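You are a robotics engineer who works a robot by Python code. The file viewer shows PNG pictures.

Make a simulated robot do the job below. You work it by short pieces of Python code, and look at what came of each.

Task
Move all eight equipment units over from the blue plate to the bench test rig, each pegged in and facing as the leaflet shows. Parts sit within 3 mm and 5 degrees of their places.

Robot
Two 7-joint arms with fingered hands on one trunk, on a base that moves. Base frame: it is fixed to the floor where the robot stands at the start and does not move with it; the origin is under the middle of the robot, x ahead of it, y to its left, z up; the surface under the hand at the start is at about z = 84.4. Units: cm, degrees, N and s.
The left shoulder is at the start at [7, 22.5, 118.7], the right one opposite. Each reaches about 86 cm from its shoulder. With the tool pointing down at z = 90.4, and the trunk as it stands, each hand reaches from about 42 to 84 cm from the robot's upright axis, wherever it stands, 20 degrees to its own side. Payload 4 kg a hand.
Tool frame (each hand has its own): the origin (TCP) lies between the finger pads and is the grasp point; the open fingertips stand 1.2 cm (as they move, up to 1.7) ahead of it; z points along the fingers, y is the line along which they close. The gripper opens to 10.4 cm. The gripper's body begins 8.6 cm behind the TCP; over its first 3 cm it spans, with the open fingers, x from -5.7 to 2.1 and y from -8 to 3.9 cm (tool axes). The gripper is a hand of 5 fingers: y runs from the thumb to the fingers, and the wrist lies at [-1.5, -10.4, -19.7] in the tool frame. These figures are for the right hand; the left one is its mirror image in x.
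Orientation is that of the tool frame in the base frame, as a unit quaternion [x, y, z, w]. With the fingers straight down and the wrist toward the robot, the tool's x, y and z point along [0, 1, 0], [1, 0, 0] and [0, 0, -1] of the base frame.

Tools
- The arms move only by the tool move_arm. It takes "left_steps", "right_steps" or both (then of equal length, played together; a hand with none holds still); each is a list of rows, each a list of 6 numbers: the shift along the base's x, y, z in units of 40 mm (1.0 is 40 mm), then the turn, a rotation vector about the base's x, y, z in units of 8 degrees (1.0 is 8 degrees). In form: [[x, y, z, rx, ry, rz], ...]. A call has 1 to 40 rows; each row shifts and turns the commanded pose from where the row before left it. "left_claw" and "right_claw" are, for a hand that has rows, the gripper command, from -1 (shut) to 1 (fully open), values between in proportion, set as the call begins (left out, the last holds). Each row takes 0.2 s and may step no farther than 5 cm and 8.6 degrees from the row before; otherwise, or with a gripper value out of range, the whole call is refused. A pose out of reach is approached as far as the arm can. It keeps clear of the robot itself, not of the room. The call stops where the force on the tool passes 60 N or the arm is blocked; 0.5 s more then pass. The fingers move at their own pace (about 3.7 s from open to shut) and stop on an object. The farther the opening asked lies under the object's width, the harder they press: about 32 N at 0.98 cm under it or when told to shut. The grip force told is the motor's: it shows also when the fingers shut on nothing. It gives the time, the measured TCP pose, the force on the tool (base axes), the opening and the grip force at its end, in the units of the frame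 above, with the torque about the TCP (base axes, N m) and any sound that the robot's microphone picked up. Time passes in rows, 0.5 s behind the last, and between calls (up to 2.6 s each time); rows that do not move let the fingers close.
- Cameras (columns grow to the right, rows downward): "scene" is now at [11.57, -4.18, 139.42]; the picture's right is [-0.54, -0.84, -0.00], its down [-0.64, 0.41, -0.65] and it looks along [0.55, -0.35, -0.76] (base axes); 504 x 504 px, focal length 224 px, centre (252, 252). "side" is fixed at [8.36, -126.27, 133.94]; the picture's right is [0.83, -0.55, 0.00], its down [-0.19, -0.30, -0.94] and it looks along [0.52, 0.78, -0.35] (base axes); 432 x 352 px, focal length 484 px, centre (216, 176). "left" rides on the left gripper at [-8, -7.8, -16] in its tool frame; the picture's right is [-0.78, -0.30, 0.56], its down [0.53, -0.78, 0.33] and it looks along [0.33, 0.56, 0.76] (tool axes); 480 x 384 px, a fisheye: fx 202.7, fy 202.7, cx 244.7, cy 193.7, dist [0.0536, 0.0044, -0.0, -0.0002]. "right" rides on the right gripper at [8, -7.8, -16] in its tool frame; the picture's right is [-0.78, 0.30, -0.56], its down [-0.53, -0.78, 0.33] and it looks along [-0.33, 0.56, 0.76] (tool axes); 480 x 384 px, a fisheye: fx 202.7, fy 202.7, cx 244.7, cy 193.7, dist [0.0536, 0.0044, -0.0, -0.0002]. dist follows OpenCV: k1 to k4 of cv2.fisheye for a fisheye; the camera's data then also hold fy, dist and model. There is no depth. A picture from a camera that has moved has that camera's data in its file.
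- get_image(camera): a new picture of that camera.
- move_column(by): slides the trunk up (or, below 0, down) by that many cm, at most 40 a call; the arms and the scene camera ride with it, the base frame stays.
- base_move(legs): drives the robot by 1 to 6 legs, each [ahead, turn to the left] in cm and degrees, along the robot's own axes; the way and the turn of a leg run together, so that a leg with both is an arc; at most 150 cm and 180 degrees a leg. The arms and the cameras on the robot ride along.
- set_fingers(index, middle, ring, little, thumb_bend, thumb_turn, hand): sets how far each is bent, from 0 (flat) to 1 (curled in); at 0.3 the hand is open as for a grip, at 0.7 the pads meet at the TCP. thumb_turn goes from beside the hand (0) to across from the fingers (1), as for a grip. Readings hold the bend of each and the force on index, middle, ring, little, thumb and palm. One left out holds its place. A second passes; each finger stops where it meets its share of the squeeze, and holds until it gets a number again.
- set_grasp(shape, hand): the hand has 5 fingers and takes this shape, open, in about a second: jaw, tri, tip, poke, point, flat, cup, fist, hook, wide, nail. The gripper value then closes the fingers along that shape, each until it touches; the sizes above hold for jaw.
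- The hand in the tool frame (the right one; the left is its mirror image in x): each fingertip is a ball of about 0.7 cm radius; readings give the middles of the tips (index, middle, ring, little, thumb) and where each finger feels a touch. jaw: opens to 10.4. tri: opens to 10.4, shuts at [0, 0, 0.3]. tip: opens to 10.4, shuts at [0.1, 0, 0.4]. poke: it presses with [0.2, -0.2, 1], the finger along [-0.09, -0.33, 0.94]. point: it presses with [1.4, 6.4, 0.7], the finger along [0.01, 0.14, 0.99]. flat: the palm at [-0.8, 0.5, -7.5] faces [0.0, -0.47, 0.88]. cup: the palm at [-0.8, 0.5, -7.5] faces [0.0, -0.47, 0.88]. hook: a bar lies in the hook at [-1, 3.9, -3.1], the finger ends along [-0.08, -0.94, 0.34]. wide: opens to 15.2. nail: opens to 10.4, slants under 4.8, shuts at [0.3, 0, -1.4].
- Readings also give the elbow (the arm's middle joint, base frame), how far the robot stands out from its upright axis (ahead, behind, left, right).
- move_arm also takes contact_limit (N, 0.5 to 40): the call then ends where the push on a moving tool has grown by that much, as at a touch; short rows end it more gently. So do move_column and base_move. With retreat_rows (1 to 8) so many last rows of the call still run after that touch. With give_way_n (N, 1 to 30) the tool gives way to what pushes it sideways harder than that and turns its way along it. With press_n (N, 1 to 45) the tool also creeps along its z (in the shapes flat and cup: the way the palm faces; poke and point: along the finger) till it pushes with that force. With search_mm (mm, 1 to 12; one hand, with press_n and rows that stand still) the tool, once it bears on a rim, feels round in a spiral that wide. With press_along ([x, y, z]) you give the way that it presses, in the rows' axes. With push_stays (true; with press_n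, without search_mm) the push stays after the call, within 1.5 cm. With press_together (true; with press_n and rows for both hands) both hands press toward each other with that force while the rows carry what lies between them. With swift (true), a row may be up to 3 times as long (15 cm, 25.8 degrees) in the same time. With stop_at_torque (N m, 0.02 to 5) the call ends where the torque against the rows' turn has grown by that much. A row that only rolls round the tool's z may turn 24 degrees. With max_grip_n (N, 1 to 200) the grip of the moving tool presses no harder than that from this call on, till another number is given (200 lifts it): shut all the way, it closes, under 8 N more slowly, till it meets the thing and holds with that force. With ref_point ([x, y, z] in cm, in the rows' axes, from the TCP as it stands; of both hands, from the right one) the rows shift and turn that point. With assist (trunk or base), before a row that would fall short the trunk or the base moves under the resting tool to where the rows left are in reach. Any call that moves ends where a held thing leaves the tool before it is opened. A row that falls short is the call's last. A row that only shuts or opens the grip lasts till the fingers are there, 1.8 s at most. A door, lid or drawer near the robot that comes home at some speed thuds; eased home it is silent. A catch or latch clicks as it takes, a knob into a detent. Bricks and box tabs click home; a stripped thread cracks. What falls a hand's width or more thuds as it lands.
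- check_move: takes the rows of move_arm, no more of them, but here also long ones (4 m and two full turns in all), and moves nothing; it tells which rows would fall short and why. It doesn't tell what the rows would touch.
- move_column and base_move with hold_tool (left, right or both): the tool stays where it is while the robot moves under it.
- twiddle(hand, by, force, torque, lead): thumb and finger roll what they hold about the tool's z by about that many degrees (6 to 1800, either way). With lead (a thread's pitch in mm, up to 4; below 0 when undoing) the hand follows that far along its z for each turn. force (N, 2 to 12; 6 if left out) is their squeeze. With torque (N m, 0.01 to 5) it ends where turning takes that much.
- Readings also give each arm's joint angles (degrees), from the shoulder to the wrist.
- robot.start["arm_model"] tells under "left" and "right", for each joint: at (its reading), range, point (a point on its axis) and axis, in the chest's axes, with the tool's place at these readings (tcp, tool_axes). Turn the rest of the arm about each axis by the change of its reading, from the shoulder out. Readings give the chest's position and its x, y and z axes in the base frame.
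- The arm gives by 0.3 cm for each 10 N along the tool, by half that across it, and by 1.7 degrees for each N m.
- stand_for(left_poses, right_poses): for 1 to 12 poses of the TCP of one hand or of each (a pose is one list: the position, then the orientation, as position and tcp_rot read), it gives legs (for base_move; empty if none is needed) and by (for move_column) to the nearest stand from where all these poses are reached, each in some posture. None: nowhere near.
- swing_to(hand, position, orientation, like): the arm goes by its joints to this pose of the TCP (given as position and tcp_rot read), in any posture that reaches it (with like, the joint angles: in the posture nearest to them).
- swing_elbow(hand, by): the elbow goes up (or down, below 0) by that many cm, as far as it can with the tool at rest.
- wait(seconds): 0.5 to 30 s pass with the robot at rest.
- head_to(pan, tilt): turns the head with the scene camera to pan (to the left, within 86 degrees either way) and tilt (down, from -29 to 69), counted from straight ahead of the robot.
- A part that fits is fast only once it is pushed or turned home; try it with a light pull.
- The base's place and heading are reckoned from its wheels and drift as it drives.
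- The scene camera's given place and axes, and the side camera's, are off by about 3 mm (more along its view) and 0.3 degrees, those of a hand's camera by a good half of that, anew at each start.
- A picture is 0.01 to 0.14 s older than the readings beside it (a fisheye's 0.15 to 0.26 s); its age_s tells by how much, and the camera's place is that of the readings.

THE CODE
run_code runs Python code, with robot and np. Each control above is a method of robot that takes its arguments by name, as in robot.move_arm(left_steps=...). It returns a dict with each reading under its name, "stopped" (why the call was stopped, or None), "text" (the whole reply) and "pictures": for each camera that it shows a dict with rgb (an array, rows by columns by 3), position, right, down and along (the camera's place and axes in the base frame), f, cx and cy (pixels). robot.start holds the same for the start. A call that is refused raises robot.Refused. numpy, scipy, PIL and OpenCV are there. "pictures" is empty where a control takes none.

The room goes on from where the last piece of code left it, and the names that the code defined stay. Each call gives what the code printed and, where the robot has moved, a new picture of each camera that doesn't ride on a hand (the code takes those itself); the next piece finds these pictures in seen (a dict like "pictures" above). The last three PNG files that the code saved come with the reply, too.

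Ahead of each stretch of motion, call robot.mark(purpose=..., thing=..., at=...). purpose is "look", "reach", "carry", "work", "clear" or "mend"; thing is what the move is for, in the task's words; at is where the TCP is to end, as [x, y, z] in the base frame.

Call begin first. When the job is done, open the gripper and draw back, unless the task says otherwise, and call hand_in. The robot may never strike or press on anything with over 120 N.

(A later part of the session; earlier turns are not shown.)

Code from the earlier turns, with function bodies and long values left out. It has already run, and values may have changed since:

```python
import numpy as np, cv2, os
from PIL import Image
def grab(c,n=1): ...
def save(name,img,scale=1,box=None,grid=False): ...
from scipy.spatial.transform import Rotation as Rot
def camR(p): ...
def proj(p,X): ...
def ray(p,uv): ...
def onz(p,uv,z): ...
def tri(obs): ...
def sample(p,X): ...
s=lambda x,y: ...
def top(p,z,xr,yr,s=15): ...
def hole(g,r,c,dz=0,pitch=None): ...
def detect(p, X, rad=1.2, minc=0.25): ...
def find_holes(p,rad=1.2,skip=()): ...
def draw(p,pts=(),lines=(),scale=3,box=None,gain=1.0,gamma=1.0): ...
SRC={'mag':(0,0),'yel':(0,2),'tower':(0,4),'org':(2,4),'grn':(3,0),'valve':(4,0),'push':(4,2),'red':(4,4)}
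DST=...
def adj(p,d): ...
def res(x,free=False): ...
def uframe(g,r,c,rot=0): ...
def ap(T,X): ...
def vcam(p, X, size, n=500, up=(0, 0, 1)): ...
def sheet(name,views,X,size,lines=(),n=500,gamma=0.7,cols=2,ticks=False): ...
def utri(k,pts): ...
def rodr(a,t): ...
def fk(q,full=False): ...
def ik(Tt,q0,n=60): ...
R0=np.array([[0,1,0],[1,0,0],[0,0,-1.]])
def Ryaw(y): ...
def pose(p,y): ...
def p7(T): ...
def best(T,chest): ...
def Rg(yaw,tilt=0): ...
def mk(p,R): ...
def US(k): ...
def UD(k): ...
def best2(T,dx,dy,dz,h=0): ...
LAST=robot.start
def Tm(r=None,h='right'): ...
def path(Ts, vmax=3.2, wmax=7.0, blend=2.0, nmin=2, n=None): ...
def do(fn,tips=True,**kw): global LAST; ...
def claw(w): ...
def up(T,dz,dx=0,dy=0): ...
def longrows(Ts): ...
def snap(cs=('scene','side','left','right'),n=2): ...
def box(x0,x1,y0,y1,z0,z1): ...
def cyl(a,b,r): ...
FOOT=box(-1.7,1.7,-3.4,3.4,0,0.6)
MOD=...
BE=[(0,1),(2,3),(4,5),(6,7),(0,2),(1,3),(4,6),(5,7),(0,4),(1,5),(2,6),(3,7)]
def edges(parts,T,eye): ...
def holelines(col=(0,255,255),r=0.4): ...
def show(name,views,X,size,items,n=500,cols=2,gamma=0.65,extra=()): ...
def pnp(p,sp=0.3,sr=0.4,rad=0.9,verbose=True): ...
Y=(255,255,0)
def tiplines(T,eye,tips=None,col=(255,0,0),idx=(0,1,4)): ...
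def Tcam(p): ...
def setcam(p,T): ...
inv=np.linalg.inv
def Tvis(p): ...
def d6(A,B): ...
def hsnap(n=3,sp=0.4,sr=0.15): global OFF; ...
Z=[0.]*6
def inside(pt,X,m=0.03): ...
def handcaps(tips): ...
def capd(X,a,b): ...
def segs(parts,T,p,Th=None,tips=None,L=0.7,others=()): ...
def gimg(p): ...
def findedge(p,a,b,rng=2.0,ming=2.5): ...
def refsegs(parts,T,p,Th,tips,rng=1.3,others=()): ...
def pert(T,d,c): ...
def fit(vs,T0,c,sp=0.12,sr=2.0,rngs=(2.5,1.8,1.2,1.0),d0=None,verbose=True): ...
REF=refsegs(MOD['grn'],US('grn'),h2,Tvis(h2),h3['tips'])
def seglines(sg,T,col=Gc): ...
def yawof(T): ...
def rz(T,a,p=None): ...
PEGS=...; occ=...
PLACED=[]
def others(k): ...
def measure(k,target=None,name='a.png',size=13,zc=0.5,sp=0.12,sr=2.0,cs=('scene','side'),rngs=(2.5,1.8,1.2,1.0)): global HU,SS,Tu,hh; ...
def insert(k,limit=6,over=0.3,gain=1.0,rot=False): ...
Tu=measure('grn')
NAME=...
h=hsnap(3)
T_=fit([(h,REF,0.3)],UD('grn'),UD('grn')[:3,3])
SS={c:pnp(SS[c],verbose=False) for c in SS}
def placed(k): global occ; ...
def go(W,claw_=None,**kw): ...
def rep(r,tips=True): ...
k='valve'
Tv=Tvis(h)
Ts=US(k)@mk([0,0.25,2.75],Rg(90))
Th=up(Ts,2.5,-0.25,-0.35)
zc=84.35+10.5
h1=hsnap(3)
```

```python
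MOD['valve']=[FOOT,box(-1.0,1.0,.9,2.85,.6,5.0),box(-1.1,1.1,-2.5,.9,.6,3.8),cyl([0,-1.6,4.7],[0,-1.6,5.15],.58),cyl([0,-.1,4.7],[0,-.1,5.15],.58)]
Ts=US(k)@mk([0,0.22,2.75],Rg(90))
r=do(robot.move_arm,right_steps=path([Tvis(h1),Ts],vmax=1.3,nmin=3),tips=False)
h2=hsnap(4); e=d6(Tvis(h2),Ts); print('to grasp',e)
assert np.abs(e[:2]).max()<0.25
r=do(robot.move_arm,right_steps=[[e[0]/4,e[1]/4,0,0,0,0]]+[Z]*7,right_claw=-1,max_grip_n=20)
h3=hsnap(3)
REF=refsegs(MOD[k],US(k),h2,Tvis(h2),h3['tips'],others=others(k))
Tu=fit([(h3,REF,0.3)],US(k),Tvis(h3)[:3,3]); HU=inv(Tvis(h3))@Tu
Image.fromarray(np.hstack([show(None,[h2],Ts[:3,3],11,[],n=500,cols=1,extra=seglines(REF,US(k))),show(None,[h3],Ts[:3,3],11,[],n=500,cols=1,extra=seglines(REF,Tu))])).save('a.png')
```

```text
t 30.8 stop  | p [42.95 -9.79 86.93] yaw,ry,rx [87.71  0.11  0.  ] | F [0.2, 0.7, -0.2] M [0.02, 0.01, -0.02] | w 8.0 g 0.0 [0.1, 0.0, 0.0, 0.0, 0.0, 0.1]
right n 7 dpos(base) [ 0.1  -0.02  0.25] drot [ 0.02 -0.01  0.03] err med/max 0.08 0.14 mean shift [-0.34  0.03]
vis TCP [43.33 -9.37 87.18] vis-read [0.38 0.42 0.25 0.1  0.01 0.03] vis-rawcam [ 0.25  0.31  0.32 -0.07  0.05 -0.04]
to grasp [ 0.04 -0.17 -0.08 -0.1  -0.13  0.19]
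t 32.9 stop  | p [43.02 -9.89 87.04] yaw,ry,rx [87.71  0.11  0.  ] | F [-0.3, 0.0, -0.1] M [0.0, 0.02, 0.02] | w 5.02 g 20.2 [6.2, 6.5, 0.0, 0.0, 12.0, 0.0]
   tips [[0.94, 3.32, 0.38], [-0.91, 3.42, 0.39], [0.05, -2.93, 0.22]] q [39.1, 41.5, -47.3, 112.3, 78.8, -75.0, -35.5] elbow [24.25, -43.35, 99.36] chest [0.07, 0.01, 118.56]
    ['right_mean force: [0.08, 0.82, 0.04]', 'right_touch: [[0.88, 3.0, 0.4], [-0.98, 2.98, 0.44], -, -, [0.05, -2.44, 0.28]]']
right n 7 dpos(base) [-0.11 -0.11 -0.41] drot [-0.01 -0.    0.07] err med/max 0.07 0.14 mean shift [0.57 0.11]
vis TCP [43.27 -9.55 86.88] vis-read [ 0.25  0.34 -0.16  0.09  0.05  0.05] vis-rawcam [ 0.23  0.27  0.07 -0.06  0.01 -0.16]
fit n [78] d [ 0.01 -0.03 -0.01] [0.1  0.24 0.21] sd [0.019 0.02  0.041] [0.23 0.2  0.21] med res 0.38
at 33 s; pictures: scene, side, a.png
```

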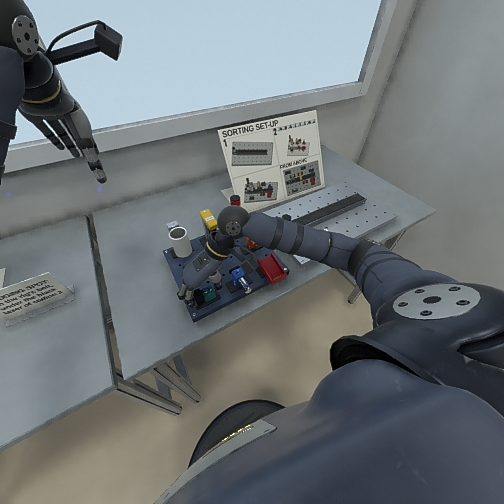

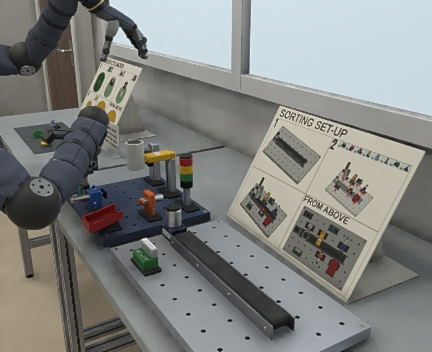

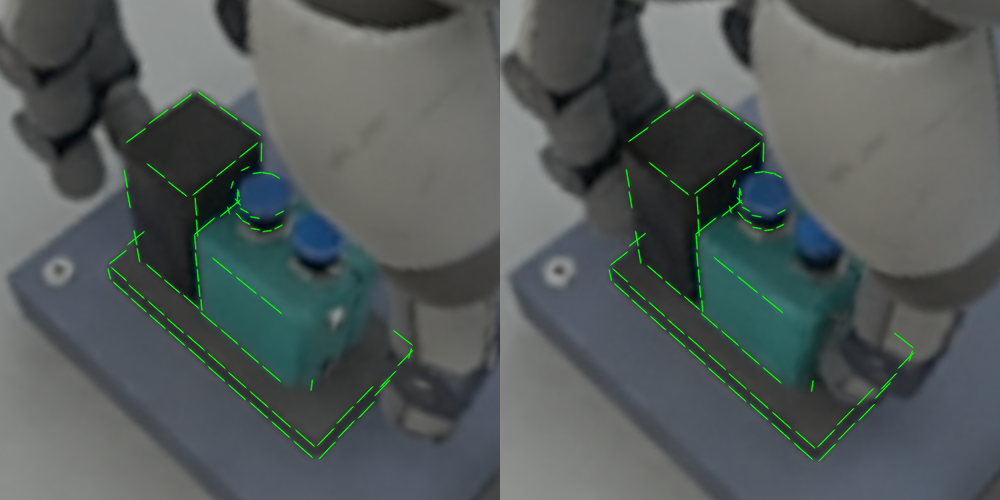

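```python
Tv=Tvis(h3); Td=UD(k)@inv(HU); zc=Tv[2,3]+9.3; Th=up(Td,2.2,0.33,0.42)
robot.mark(purpose='carry',thing=NAME[k],at=Td[:3,3].tolist())
def go(W,claw_=None,pre=(),**kw):
    rows=[list(map(float,x)) for x in pre]+path(W,**{'wmax':7.8,**kw}); c=robot.check_move(right_steps=rows)
    if not c['text'].startswith('every row'): print(c['text']); raise RuntimeError('not in reach')
    a={} if claw_ is None else {'right_claw':claw(claw_)}
    print(len(rows),'rows'); return do(robot.move_arm,right_steps=rows,**a)
PRE=[[0,0,z/4,0,0,0] for z in (0.25,0.45,0.6,0.7)]
r=go([up(Tv,2),up(Tv,7),rz(Tv,-15,[43.5,-12,zc]),rz(Tv,-80,[45.5,-36,zc]),rz(Td,10,[59.5,-63.5,zc-1.5]),up(Th,2.5),Th],pre=PRE)
occ-={('blue',4,0),('blue',4,1)}; OFF=np.array([0.,0.05,0.05])
Tu=measure(k)
```

```text
32 rows
t 39.9 stop  | p [ 61.25 -66.15  89.31] yaw,ry,rx [-92.63   0.23  -0.11] | F [0.6, -0.1, -0.5] M [-0.01, 0.01, -0.03] | w 4.68 g 19.8 [8.9, 10.4, 0.0, 0.0, 19.3, 0.0]
   tips [[0.94, 3.32, 0.38], [-0.96, 3.37, 0.42], [0.05, -2.93, 0.22]] q [69.5, 38.3, -35.7, 22.5, 10.9, -77.3, 73.3] elbow [32.53, -42.19, 110.68] chest [0.09, -0.04, 118.54]
    ['right_touch: [[0.92, 2.79, 0.41], [-0.93, 3.07, 0.35], -, -, [-0.02, -2.4, 0.35]]']
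right n 8 dpos(base) [-0.02 -0.13 -0.21] drot [ 0.08 -0.05  0.12] err med/max 0.08 0.49 mean shift [-0.19  0.07]
vis TCP [ 61.26 -66.26  89.14] vis-read [ 0.01 -0.11 -0.17 -0.08 -0.1   0.07] vis-rawcam [-0.26  0.03 -0.04 -0.08 -0.15 -0.12]
fit n [72] d [-0.05  0.03 -0.02] [ 0.44 -0.18  0.04] sd [0.021 0.021 0.043] [0.24 0.22 0.22] med res 0.49
fit n [72, 42, 41] d [-0.    0.08  0.08] [0.42 0.05 0.01] sd [0.008 0.01  0.014] [0.2  0.17 0.2 ] med res 0.63
hand only: unit vs target [-0.21 -0.06  2.24  0.25 -0.12 -0.07] 
all views: unit vs target [-0.17 -0.01  2.34  0.22  0.11 -0.1 ]
peg tips vs holes [[-0.18, -0.01, 0.83], [-0.17, -0.01, 0.85]]
at 40 s; pictures: scene, side, a.png
```

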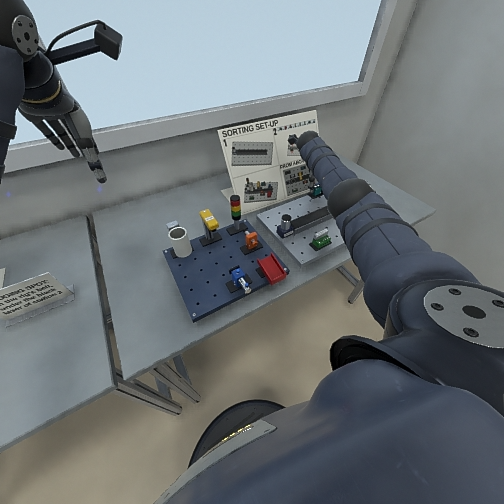

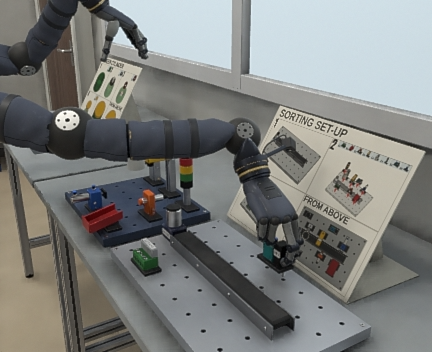

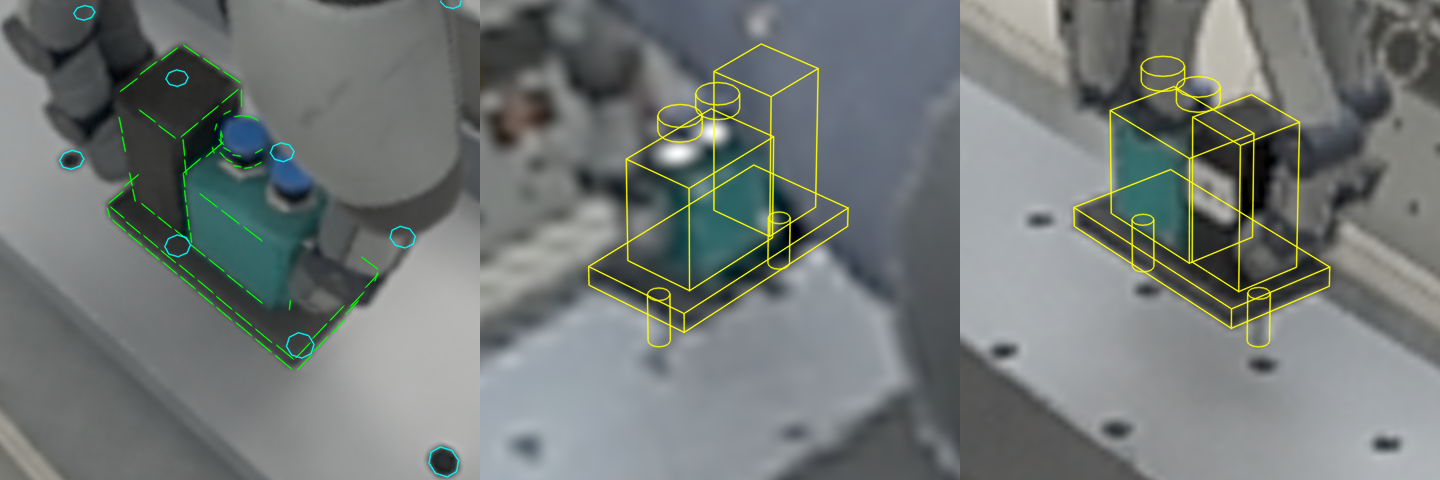

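```python
r=insert(k,limit=7)
Tu=measure(k)
```

```text
t 42.3 stop  | p [ 61.55 -66.07  86.99] yaw,ry,rx [-92.64   0.12  -0.11] | F [-0.9, -1.4, 1.2] M [-0.04, 0.01, -0.04] | w 4.68 g 19.7 [10.1, 10.7, 0.0, 0.1, 19.0, 0.0]
   tips [[0.94, 3.32, 0.38], [-0.96, 3.37, 0.42], [0.05, -2.93, 0.22]] q [72.6, 33.5, -30.0, 10.0, 3.0, -69.5, 72.9] elbow [34.13, -39.79, 111.82] chest [-0.13, -0.09, 118.58]
    ['right_touch: [[0.86, 3.04, 0.46], [-0.85, 3.02, 0.44], -, -, [0.01, -2.36, 0.32]]']
right n 7 dpos(base) [-0.06  0.09  0.03] drot [0.1  0.06 0.05] err med/max 0.11 0.49 mean shift [ 0.08 -0.01]
vis TCP [ 61.51 -66.12  86.87] vis-read [-0.04 -0.05 -0.12 -0.1   0.01  0.03] vis-rawcam [-0.2   0.07  0.15 -0.16 -0.03 -0.02]
fit n [71] d [-0.01 -0.07 -0.  ] [-0.18  0.25 -0.12] sd [0.021 0.021 0.043] [0.25 0.22 0.22] med res 0.5
fit n [71, 32, 41] d [-0.   -0.06  0.01] [-0.02  0.25 -0.22] sd [0.008 0.01  0.015] [0.22 0.18 0.2 ] med res 0.6
hand only: unit vs target [ 0.05  0.05  0.07  0.02  0.36 -0.26] 
all views: unit vs target [ 0.06  0.06  0.08  0.18  0.35 -0.36]
peg tips vs holes [[0.03, 0.07, -1.42], [0.06, 0.07, -1.41]]
at 42 s; pictures: scene, side, a.png
```

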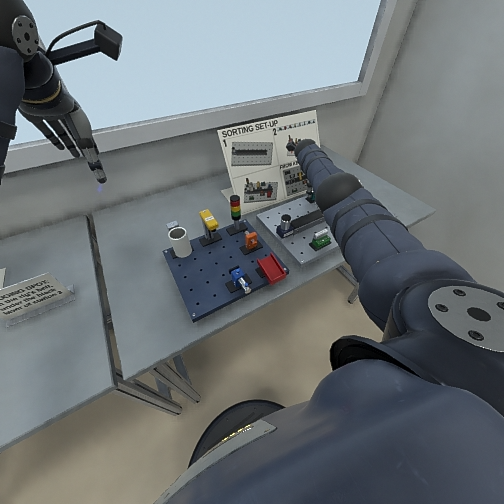

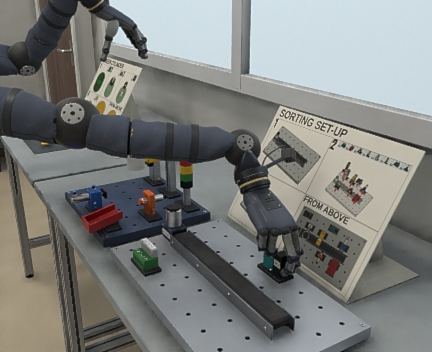

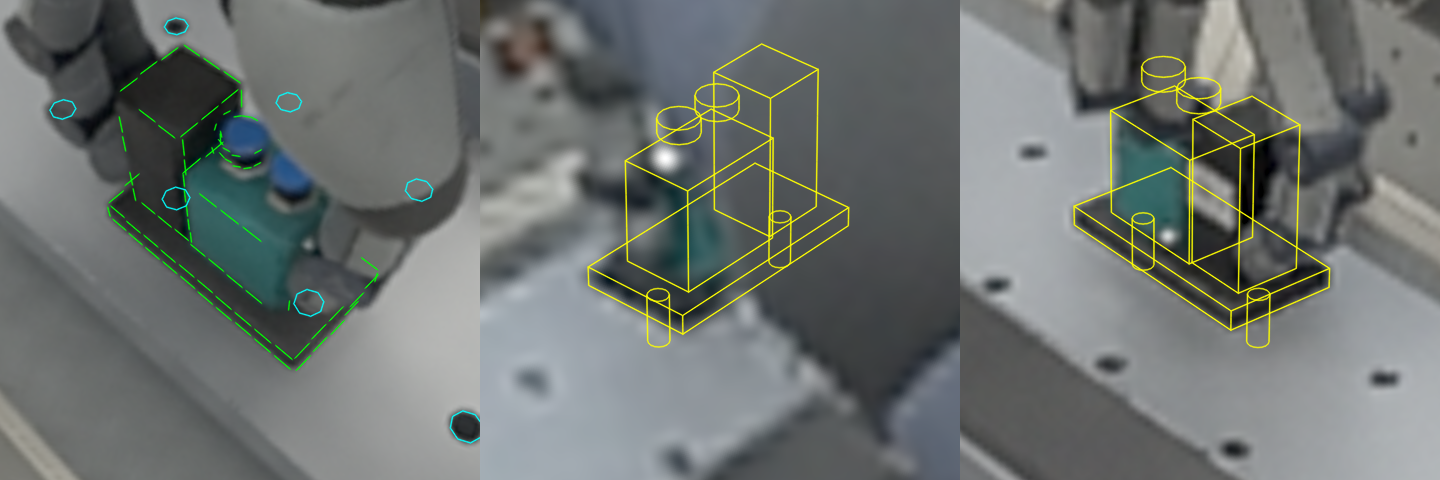

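```python
def finish(k,w,press=9):
    robot.mark(purpose='work',thing=NAME[k],at=Tm()[:3,3].tolist())
    do(robot.move_arm,right_steps=[Z]*2,press_n=press,press_along=[0,0,-1],tips=False)
    robot.mark(purpose='clear',thing=NAME[k],at=up(Tm(),7)[:3,3].tolist())
    do(robot.move_arm,right_steps=[Z]*3,right_claw=claw(w),tips=True)
    h=hsnap(3); T_=fit([(h,REF,0.3)],UD(k),UD(k)[:3,3],sp=0.2); print('released vs place',d6(UD(k),T_)); return h,d6(UD(k),T_)
h,e=finish(k,7.4)
assert np.abs(e[:3]).max()<0.2 and LAST['right_gripper_width']>6.3
placed(k)
k='org'; Tv=Tvis(h); Ts=US(k)@mk([0,0.15,3.9],Rg(90)); Th=up(Ts,3.8,-0.4,-0.4); zc=84.35+11
robot.mark(purpose='reach',thing=NAME[k],at=Ts[:3,3].tolist())
def clearance(W,k_skip=(),held=None,tips=None,**kw):
    # smallest gap between a rough hand model (and what it holds) and the standing things
    rows=np.array(path(W,**{'wmax':3,'vmax':1.2,**kw})); T=W[0].copy(); tips=LAST['right_fingertips'] if tips is None else tips
    caps=handcaps(tips)+[(np.array([8,-7.8,-16.]),np.array([9,-9.5,-18.]),3.2)]
    def cloud(parts,T):
        o=[]
        for pt in parts:
            if pt[0]=='box': o+=[np.linspace(pt[1][a],pt[1][b],12) for a,b in BE]
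            else:
                a,b,r=pt[1:]; ax=(b-a)/np.linalg.norm(b-a); u=np.cross(ax,[0,1,0]); v=np.cross(ax,u)
                o+=[np.linspace(a,b,8)+r*(np.cos(t)*u+np.sin(t)*v) for t in np.linspace(0,6.28,16)]
        return ap(T,np.vstack(o))
    obs={j:cloud(MOD[j],UD(j) if j in PLACED else US(j)) for j in MOD if j not in k_skip}
    obs['motor']=cloud([cyl([0,0,0],[0,0,7.4],1.7)],mk([52.2,-43.0,84.35],np.eye(3)))
    u,v=np.meshgrid(np.linspace(0,1,25),np.linspace(0,1,20)); obs['leaflet']=np.array([70.4,-36.6,82.6])+u.reshape(-1,1)*[-2.7,-41.8,0]+v.reshape(-1,1)*[15,-0.8,26]
    from scipy.spatial import cKDTree
    res={j:99 for j in obs}; hc=None if held is None else cKDTree(cloud(MOD[held]+PEGS,HU))
    for r in rows:
        T=mk(T[:3,3]+4*r[:3],Rot.from_rotvec(np.radians(8*r[3:])).as_matrix()@T[:3,:3])
        for j in obs:
            X=ap(inv(T),obs[j]); d=min((capd(X,a,b)-rr).min() for a,b,rr in caps)
            if hc is not None: d=min(d,hc.query(X)[0].min())
            res[j]=min(res[j],round(float(d),1))
    return res
W=[Tv,up(Tv,5.5),rz(Tv,12,[59,-63,zc]),rz(Tv,100,[49.5,-46,zc]),rz(Th,-10,[51,-32,zc]),up(Th,2),Th]
cl=clearance(W); print(cl)
assert min(v for j,v in cl.items() if j not in('valve','org'))>1.0
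r=go(W,claw_=6.6)
OFF=np.array([0.25,0.35,0]); h1=hsnap(4); print('to grasp',d6(Tvis(h1),Ts))
Image.fromarray(np.hstack([show(None,[h1],Ts[:3,3],13,it,n=600,cols=1,extra=tiplines(Tvis(h1),h1['position'])+holelines()) for it in ([],[(MOD[k],US(k),Y)])])).save('a.png')
```

```text
t 43.0 stop  | p [ 61.55 -66.05  86.94] yaw,ry,rx [-92.64   0.01  -0.34] | F [-1.0, -4.1, 6.8] M [-0.06, -0.03, 0.01] | w 4.67 g 20.2 [10.8, 11.5, 0.0, 0.1, 18.8, 0.0]
    ['right_mean force: [0.41, -2.65, 5.11]', 'right_touch: [[0.92, 2.98, 0.38], [-0.91, 3.03, 0.46], -, -, [-0.02, -2.4, 0.26]]']
t 46.2 stop  | p [ 61.64 -66.17  86.98] yaw,ry,rx [-92.63   0.12  -0.34] | F [0.4, 0.1, -0.1] M [0.0, -0.01, 0.01] | w 7.25 g 0.1 [0.0, 0.0, 0.0, 0.1, 0.1, 0.0]
   tips [[0.73, 4.3, 0.36], [-0.94, 4.32, 0.32], [-0.17, -4.56, 0.2]] q [72.5, 33.6, -30.0, 10.1, 2.9, -69.3, 73.0] elbow [34.13, -39.79, 111.82] chest [-0.04, 0.0, 118.57]
    ['right_mean force: [-0.45, 0.08, 0.24]']
right n 7 dpos(base) [-0.07  0.11 -0.05] drot [ 0.1  -0.05  0.03] err med/max 0.08 0.58 mean shift [-0.02 -0.09]
vis TCP [ 61.57 -66.15  86.81] vis-read [-0.07  0.02 -0.17 -0.07 -0.07  0.13] vis-rawcam [-0.22  0.04 -0.02 -0.06 -0.09 -0.03]
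fit n [78] d [ 0.03  0.01 -0.01] [-0.25 -0.08  0.01] sd [0.016 0.019 0.038] [0.23 0.2  0.22] med res 0.39
released vs place [ 0.03  0.01 -0.01 -0.25 -0.08  0.01]
{'grn': 5.3, 'valve': 0.8, 'org': 1.6, 'push': 8.1, 'red': 6.4, 'mag': 12.2, 'yel': 3.7, 'tower': 2.7, 'motor': 2.4, 'leaflet': 6.3}
28 rows
t 52.3 stop  | p [ 52.12 -30.28  91.78] yaw,ry,rx [87.94 -0.1  -0.57] | F [0.3, 0.1, 0.2] M [0.0, 0.03, -0.03] | w 6.5 g 0.1 [0.0, 0.0, 0.1, 0.0, 0.0, 0.1]
   tips [[0.94, 3.95, 0.44], [-0.93, 3.93, 0.34], [-0.05, -4.11, 0.33]] q [42.9, 47.4, -26.8, 84.2, 91.0, -95.4, -66.6] elbow [24.1, -46.08, 102.63] chest [-0.05, 0.0, 118.56]
right n 16 dpos(base) [0.06 0.03 0.02] drot [-0.1   0.05  0.16] err med/max 0.07 0.4 mean shift [-0.1  -0.02]
vis TCP [ 52.44 -29.91  91.8 ] vis-read [ 0.32  0.37  0.02  0.01  0.02 -0.13] vis-rawcam [ 0.24  0.24  0.31 -0.02  0.02 -0.25]
to grasp [ 0.19 -0.05 -3.55  0.56  0.09  0.12]
at 52 s; pictures: scene, side, a.png
```

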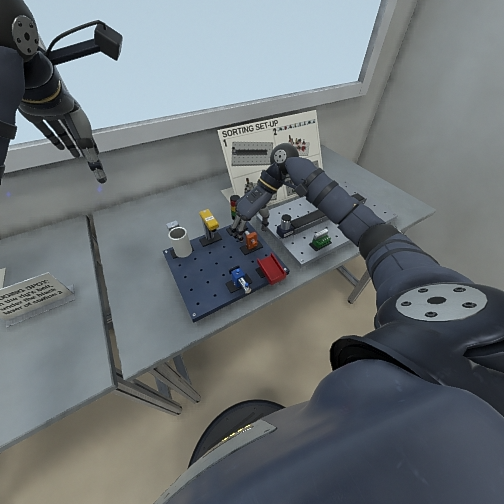

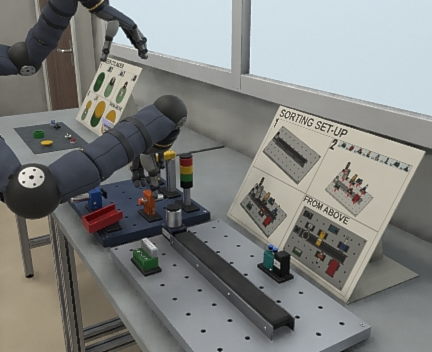

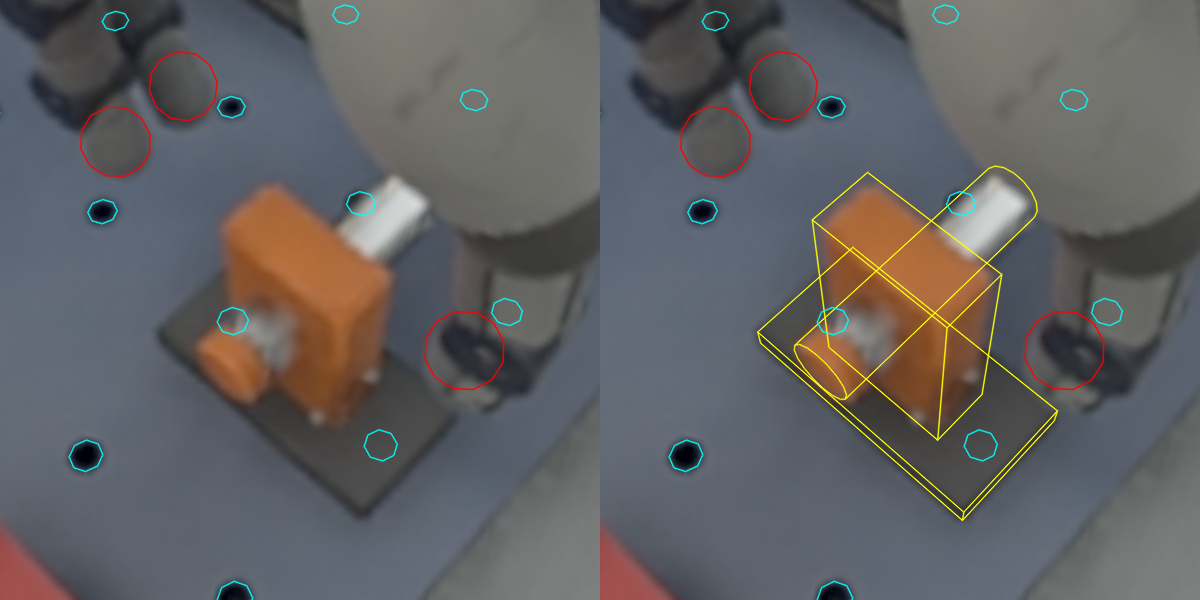

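```python
MOD['org']=[FOOT,box(-.75,.75,-1.65,1.65,.6,6.05),cyl([-2.6,0,4.3],[-2.05,0,4.3],.76),cyl([-2.05,0,4.3],[3.4,0,4.3],.68)]
def grasp(k,Ts,force=20,nz=7,size=11,zc=0):
    global h2,h3,REF,Tu,HU
    do(robot.move_arm,right_steps=path([Tvis(h1),up(Ts,1.2),Ts],vmax=1.4,nmin=3,blend=0.8),tips=False)
    h2=hsnap(4); e=d6(Tvis(h2),Ts); print('to grasp',e)
    assert np.abs(e[:2]).max()<0.3 and LAST['stopped'] is None
    do(robot.move_arm,right_steps=[[e[0]/4,e[1]/4,0,0,0,0]]+[Z]*nz,right_claw=-1,max_grip_n=force)
    h3=hsnap(3)
    REF=refsegs(MOD[k],US(k),h2,Tvis(h2),h3['tips'],others=others(k))
    Tu=fit([(h3,REF,0.3)],US(k),US(k)[:3,3]); HU=inv(Tvis(h3))@Tu; X=Ts[:3,3]+[0,0,zc]
    S=snap(('side',))
    Image.fromarray(np.hstack([show(None,[h2],X,size,[],n=480,cols=1,extra=seglines(REF,US(k))),show(None,[h3],X,size,[],n=480,cols=1,extra=seglines(REF,Tu)),show(None,[S['side']],X,size+4,[],n=480,cols=1)])).save('a.png')
Ts=US(k)@mk([0,0.15,4.2],Rg(90))
grasp(k,Ts,14,zc=-1)
```

```text
t 53.6 stop  | p [ 52.51 -30.32  88.4 ] yaw,ry,rx [87.94 -0.    0.11] | F [0.0, 0.2, -0.1] M [-0.01, 0.01, 0.0] | w 6.5 g 0.0 [0.0, 0.0, 0.0, 0.1, 0.1, 0.1]
right n 15 dpos(base) [-0.21  0.1   0.14] drot [-0.02  0.05  0.11] err med/max 0.07 0.47 mean shift [ 0.14 -0.23]
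vis TCP [ 52.62 -29.85  88.55] vis-read [ 0.11  0.47  0.15  0.05  0.08 -0.11] vis-rawcam [ 0.28  0.43  0.37  0.04 -0.05 -0.12]
to grasp [ 0.02 -0.1  -0.01 -0.17 -0.07  0.1 ]
t 55.7 stop  | p [ 52.29 -30.43  88.59] yaw,ry,rx [87.94 -0.    0.11] | F [-0.5, 2.2, -0.2] M [0.05, -0.02, -0.01] | w 2.9 g 14.2 [5.4, 7.3, 0.0, 0.0, 11.5, 0.0]
   tips [[0.85, 2.13, 0.44], [-0.78, 2.2, 0.4], [0.09, -2.19, 0.29]] q [40.2, 46.4, -27.1, 81.6, 90.0, -92.8, -70.2] elbow [23.5, -45.83, 101.79] chest [-0.04, 0.03, 118.55]
    ['right_mean force: [-0.21, 0.62, -0.05]', 'right_touch: [[0.6, 1.74, 0.44], [-0.74, 1.66, 0.38], -, -, [0.01, -1.77, 0.25]]']
right n 15 dpos(base) [ 0.22  0.   -0.31] drot [-0.06 -0.02  0.13] err med/max 0.08 0.52 mean shift [-0.13  0.28]
vis TCP [ 52.61 -29.96  88.43] vis-read [ 0.32  0.47 -0.16  0.04  0.06 -0.07] vis-rawcam [ 0.22  0.28  0.01 -0.06  0.09 -0.18]
fit n [68] d [ 0.04 -0.02 -0.04] [ 0.74  0.08 -0.5 ] sd [0.017 0.018 0.049] [0.27 0.15 0.21] med res 0.34
at 56 s; pictures: scene, side, a.png
```

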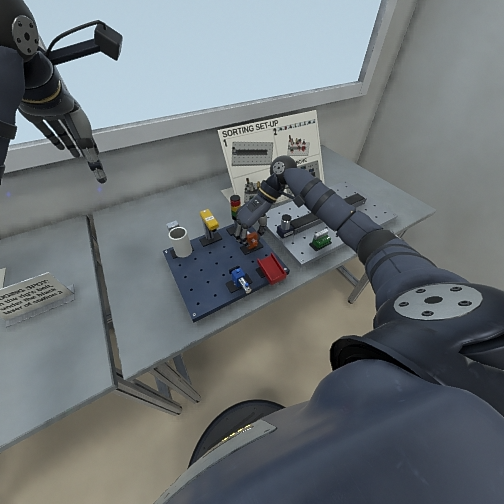

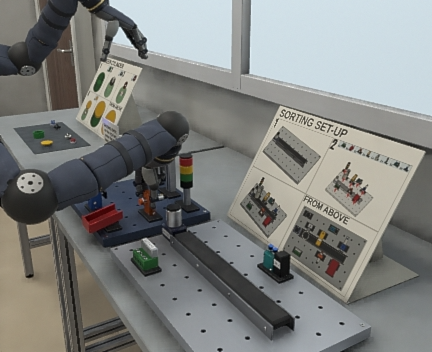

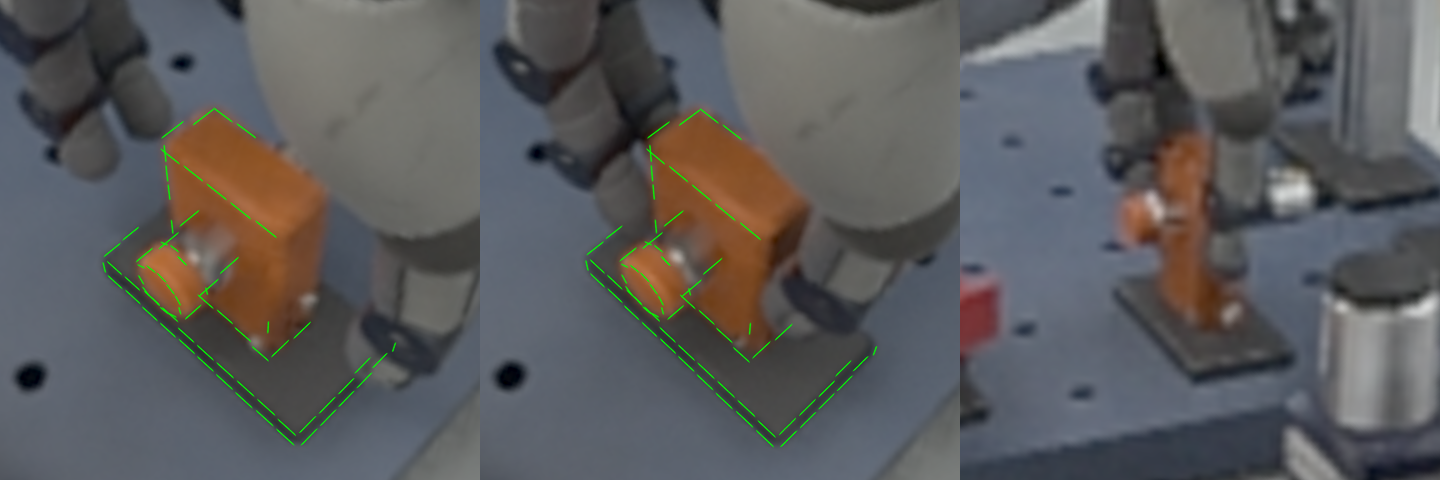

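```python
Tv=Tvis(h3); Td=UD(k)@inv(HU); zc=Tv[2,3]+10.3; Th=up(Td,2.1,0.35,0.42)
W=[up(Tv,2),up(Tv,7),rz(Tv,-12,[51,-31.5,zc]),rz(Tv,-95,[47,-47,zc]),rz(Td,10,[46.5,-63,zc-2]),up(Th,2.5),Th]
cl=clearance(W,(k,),k); print(cl); assert min(cl.values())>1.2
robot.mark(purpose='carry',thing=NAME[k],at=Td[:3,3].tolist())
r=go(W,pre=PRE)
occ-={('blue',2,4),('blue',2,5)}; OFF=np.array([0.,0.0,-0.05])
Tu=measure(k,zc=1.5)
```

```text
{'grn': 3.3, 'valve': 11.1, 'push': 7.6, 'red': 5.3, 'mag': 12.6, 'yel': 4.0, 'tower': 2.3, 'motor': 1.4, 'leaflet': 17.0}
32 rows
t 62.6 stop  | p [ 46.41 -65.6   90.58] yaw,ry,rx [-91.26   0.11   0.69] | F [0.7, 0.8, -1.2] M [0.02, 0.02, 0.04] | w 2.66 g 14.3 [3.1, 10.6, 0.1, 0.0, 11.5, 0.0]
   tips [[0.86, 1.57, 0.35], [-0.87, 2.14, 0.38], [-0.06, -2.06, 0.19]] q [24.3, 66.4, -14.3, 81.9, 30.4, -96.1, 84.7] elbow [14.17, -52.53, 106.85] chest [-0.03, -0.03, 118.61]
    ['right_touch: [[0.4, 1.5, 0.34], [-0.94, 1.79, 0.41], -, -, [0.06, -1.47, 0.28]]']
right n 17 dpos(base) [-0.02 -0.08  0.18] drot [-0.11 -0.11  0.04] err med/max 0.1 0.25 mean shift [0.   0.08]
vis TCP [ 46.43 -65.65  90.68] vis-read [ 0.02 -0.05  0.1   0.12 -0.13  0.07] vis-rawcam [-0.19 -0.09  0.27  0.13 -0.02 -0.18]
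fit n [53] d [ 0.08 -0.13  0.06] [ 1.29  3.5  -2.78] sd [0.023 0.028 0.056] [0.31 0.21 0.35] med res 0.92
fit n [63, 47, 43] d [ 0.06 -0.16 -0.03] [ 1.63  2.95 -5.93] sd [0.009 0.017 0.017] [0.3  0.15 0.22] med res 0.73
hand only: unit vs target [-0.13 -0.07  2.3   1.53  3.44 -2.35] 
all views: unit vs target [-0.09 -0.07  2.21  1.86  2.88 -5.51]
peg tips vs holes [[-0.4, 0.0, 0.64], [0.08, -0.04, 0.78]]
at 63 s; pictures: scene, side, a.png
```

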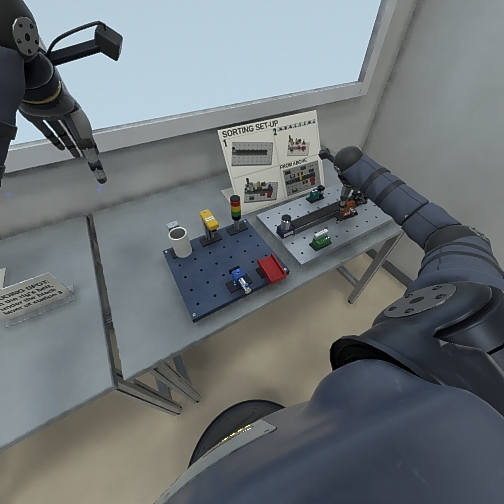

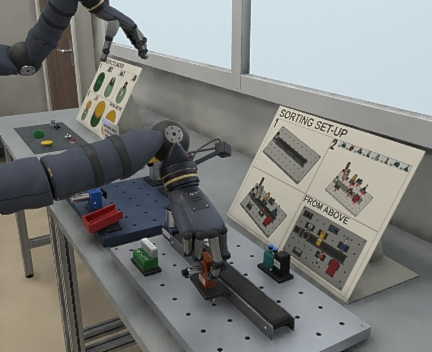

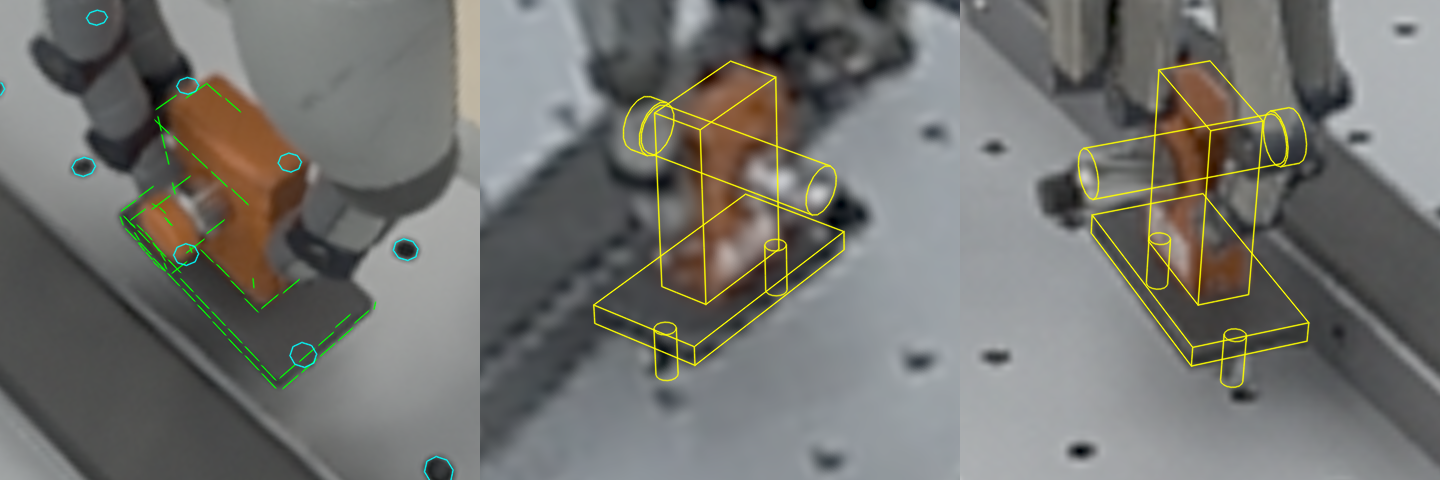

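```python
def score(vs,T):
    o=[]
    for p,sg,sig in vs:
        s_=0
        for a,b,idx in sg:
            f=findedge(p,ap(T,a),ap(T,b),1.0)
            if f is not None: s_+=np.exp(-0.5*(f[3]/0.45)**2)*min(f[2],10)/10
        o.append(s_)
    return np.round(o,1)
def refit(k,starts,target=None,size=13,zc=1.5,sp=0.3,sr=8):
    global Tu,HU
    Tv=Tvis(hh); target=UD(k) if target is None else target; T0=Tu
    vs=[(hh,REF,0.3)]+[(SS[c],segs(MOD[k]+PEGS,T0,SS[c],Tv,hh['tips'],L=1.0,others=others(k)),0.4) for c in SS]
    R_=[]
    for d in starts:
        T=fit(vs,T0,Tv[:3,3],sp,sr,rngs=(3.5,2.5,1.8,1.2,1.0),d0=np.r_[d[:3],np.radians(d[3:])],verbose=False); sc=score(vs,T); R_.append((sc.sum(),sc,T))
    R_.sort(key=lambda t:-t[0])
    for s_,sc,T in R_[:4]+R_[-1:]: print(round(s_,1),sc,d6(target,T))
    Tu=R_[0][2]; HU=inv(Tv)@Tu; X=ap(Tu,[0,0,zc])
    print('peg tips vs holes',(ap(Tu,[[0,2.5,-1.5],[0,-2.5,-1.5]])-ap(target,[[0,2.5,0],[0,-2.5,0]])).round(2).tolist())
    Image.fromarray(np.hstack([show(None,[hh],X,size,[],n=480,cols=1,extra=seglines(REF,Tu)+holelines()),show(None,[SS[c] for c in SS],X,size,[(MOD[k]+PEGS,Tu,Y)],n=480,cols=len(SS))])).save('a.png')
refit(k,[[dx,0,0,0,ry,rz_] for dx in (0,-0.25) for ry in (-6,-3,0) for rz_ in (0,-3)])
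```

```text
101.8 [44.3 28.1 29.4] [-0.05 -0.06  2.17  2.46 -1.6  -6.04]
101.8 [44.3 28.1 29.4] [-0.05 -0.06  2.17  2.47 -1.6  -6.04]
101.8 [44.3 28.1 29.4] [-0.05 -0.06  2.17  2.47 -1.59 -6.04]
101.7 [44.2 28.1 29.4] [-0.05 -0.06  2.17  2.48 -1.59 -6.05]
90.7 [37.4 28.3 25. ] [-0.1  -0.09  2.15  2.96  2.43 -5.97]
peg tips vs holes [[-0.26, 0.02, 0.55], [0.26, -0.03, 0.78]]
at 63 s; pictures: a.png
```

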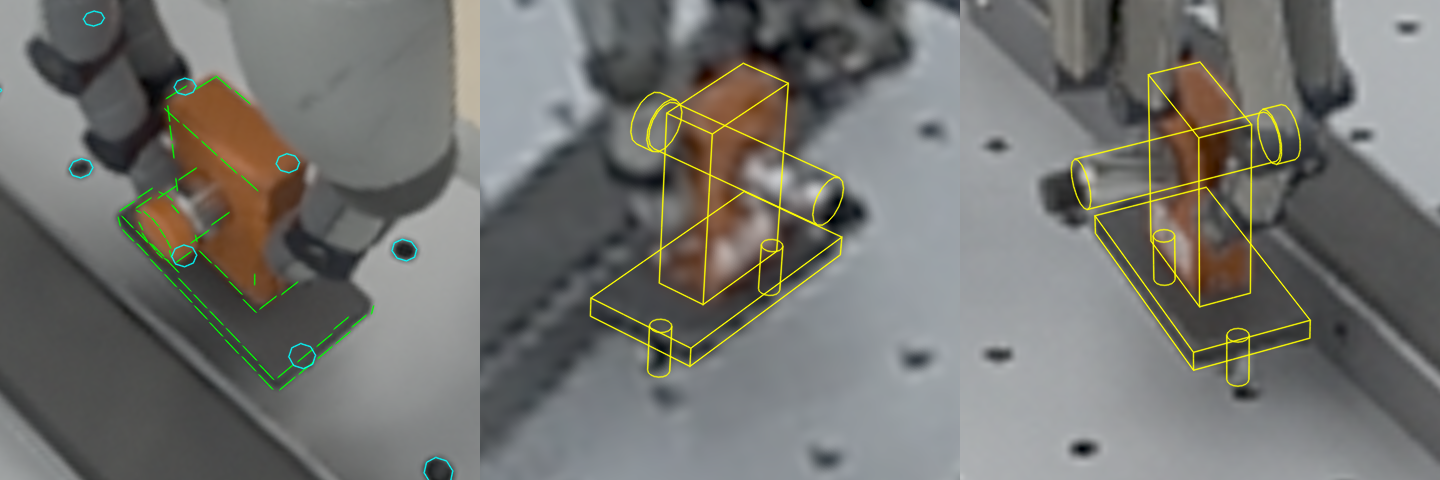

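```python
Tv=Tvis(hh); Tt=up(UD(k),1.95)@inv(HU); print(d6(Tv,Tt))
r=do(robot.move_arm,right_steps=path([Tv,Tt],vmax=1.2,wmax=4,nmin=3))
Tu=measure(k,zc=1.5,name=None)
refit(k,[[0,0,0,0,ry,rz_] for ry in (-3,0,3) for rz_ in (0,-3)])
```

```text
[ 0.17  0.26 -0.22 -2.46  1.6   6.04]
t 63.7 stop  | p [ 46.67 -65.39  90.44] yaw,ry,rx [-85.73   1.78  -1.56] | F [0.2, 0.6, -0.4] M [0.02, 0.01, 0.0] | w 2.66 g 14.0 [3.2, 10.6, 0.0, 0.1, 11.5, 0.1]
   tips [[0.86, 1.57, 0.35], [-0.87, 2.14, 0.38], [-0.06, -2.06, 0.19]] q [23.2, 67.2, -15.6, 83.8, 29.4, -93.8, 81.7] elbow [13.9, -52.59, 107.19] chest [-0.04, -0.03, 118.61]
    ['right_touch: [[0.29, 1.5, 0.27], [-0.91, 1.87, 0.42], -, -, [0.02, -1.43, 0.22]]']
right n 17 dpos(base) [-0.1  -0.03 -0.06] drot [-0.33 -0.09  0.41] err med/max 0.1 0.29 mean shift [ 0.1 -0.1]
vis TCP [ 46.62 -65.4   90.42] vis-read [-0.05 -0.01 -0.02  0.09 -0.31 -0.36] vis-rawcam [-0.21 -0.06  0.26  0.25 -0.09 -0.58]
fit n [66] d [ 0.01 -0.01  0.03] [0.05 0.01 0.16] sd [0.02  0.028 0.047] [0.32 0.17 0.23] med res 0.77
fit n [68, 47, 47] d [0.03 0.01 0.09] [0.19 0.09 0.13] sd [0.008 0.014 0.014] [0.25 0.15 0.2 ] med res 0.75
hand only: unit vs target [ 0.03  0.01  1.93  0.3  -0.07 -0.8 ] 
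all views: unit vs target [ 0.05  0.04  2.    0.45  0.01 -0.83]
peg tips vs holes [[0.02, 0.05, 0.48], [0.09, 0.05, 0.52]]
106.0 [44.9 30.9 30.2] [ 0.05  0.04  1.99  0.36  0.   -0.84]
105.9 [44.8 30.9 30.2] [ 0.05  0.04  1.99  0.4  -0.01 -0.86]
105.6 [44.4 31.  30.2] [ 0.05  0.04  1.99  0.36  0.01 -0.83]
105.5 [44.4 30.9 30.2] [ 0.05  0.04  1.99  0.39 -0.01 -0.85]
105.5 [44.4 30.9 30.2] [ 0.05  0.04  1.99  0.38 -0.   -0.85]
peg tips vs holes [[0.02, 0.05, 0.48], [0.09, 0.05, 0.51]]
at 64 s; pictures: scene, side, a.png
```

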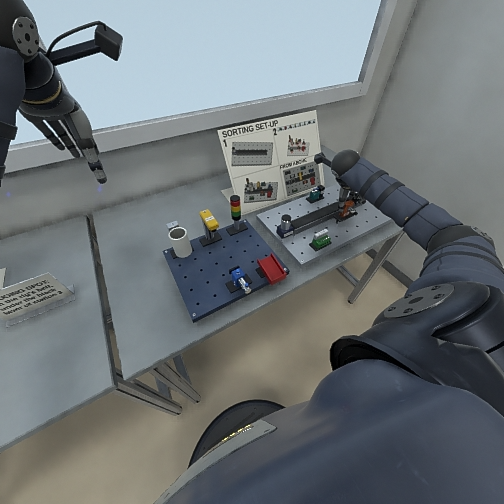

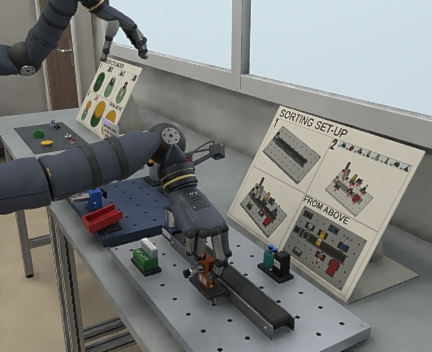

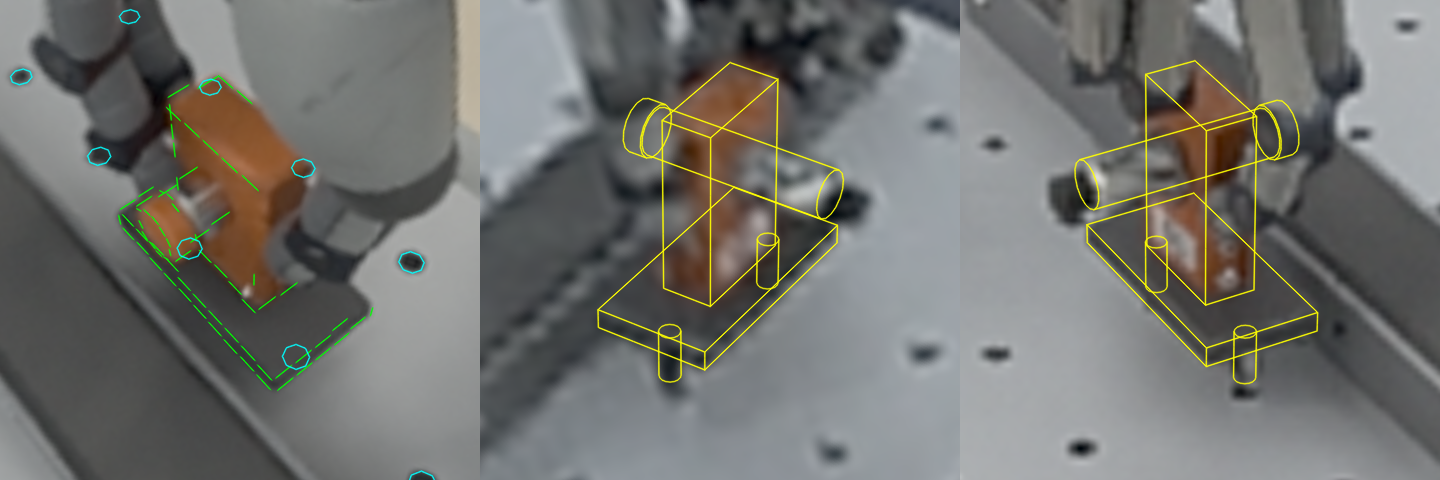

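```python
r=insert(k,limit=5,rot=True)
Tu=measure(k,zc=1.5)
```

```text
t 66.0 stop  | p [ 46.58 -65.5   88.35] yaw,ry,rx [-84.69   1.73  -2.26] | F [-0.8, -1.9, 2.8] M [0.01, 0.02, -0.06] | w 2.68 g 14.1 [2.8, 11.7, 0.0, 0.1, 12.2, 0.0]
   tips [[0.86, 1.57, 0.35], [-0.87, 2.14, 0.38], [-0.06, -2.06, 0.19]] q [21.1, 66.4, -16.0, 83.1, 28.2, -91.0, 82.3] elbow [13.61, -52.5, 106.54] chest [-0.06, 0.03, 118.53]
    ['right_touch: [[0.41, 1.42, 0.36], [-0.87, 1.75, 0.34], -, -, [-0.15, -1.49, 0.31]]']
right n 17 dpos(base) [-0.    0.05  0.13] drot [-0.06 -0.16 -0.05] err med/max 0.1 0.36 mean shift [-0.03 -0.06]
vis TCP [ 46.59 -65.44  88.42] vis-read [ 0.01  0.06  0.07  0.14 -0.16  0.12] vis-rawcam [-0.17 -0.02  0.04  0.17  0.03  0.  ]
fit n [66] d [-0.04 -0.01 -0.02] [0.2  0.35 0.91] sd [0.019 0.028 0.047] [0.31 0.17 0.23] med res 0.63
fit n [67, 50, 43] d [-0.    0.03  0.07] [0.31 0.47 0.91] sd [0.007 0.013 0.015] [0.25 0.14 0.21] med res 0.68
hand only: unit vs target [-0.06 -0.05 -0.03 -0.07  0.5   1.59] 
all views: unit vs target [-0.03 -0.    0.07  0.04  0.62  1.59]
peg tips vs holes [[0.03, -0.01, -1.44], [-0.11, -0.0, -1.43]]
at 66 s; pictures: scene, side, a.png
```

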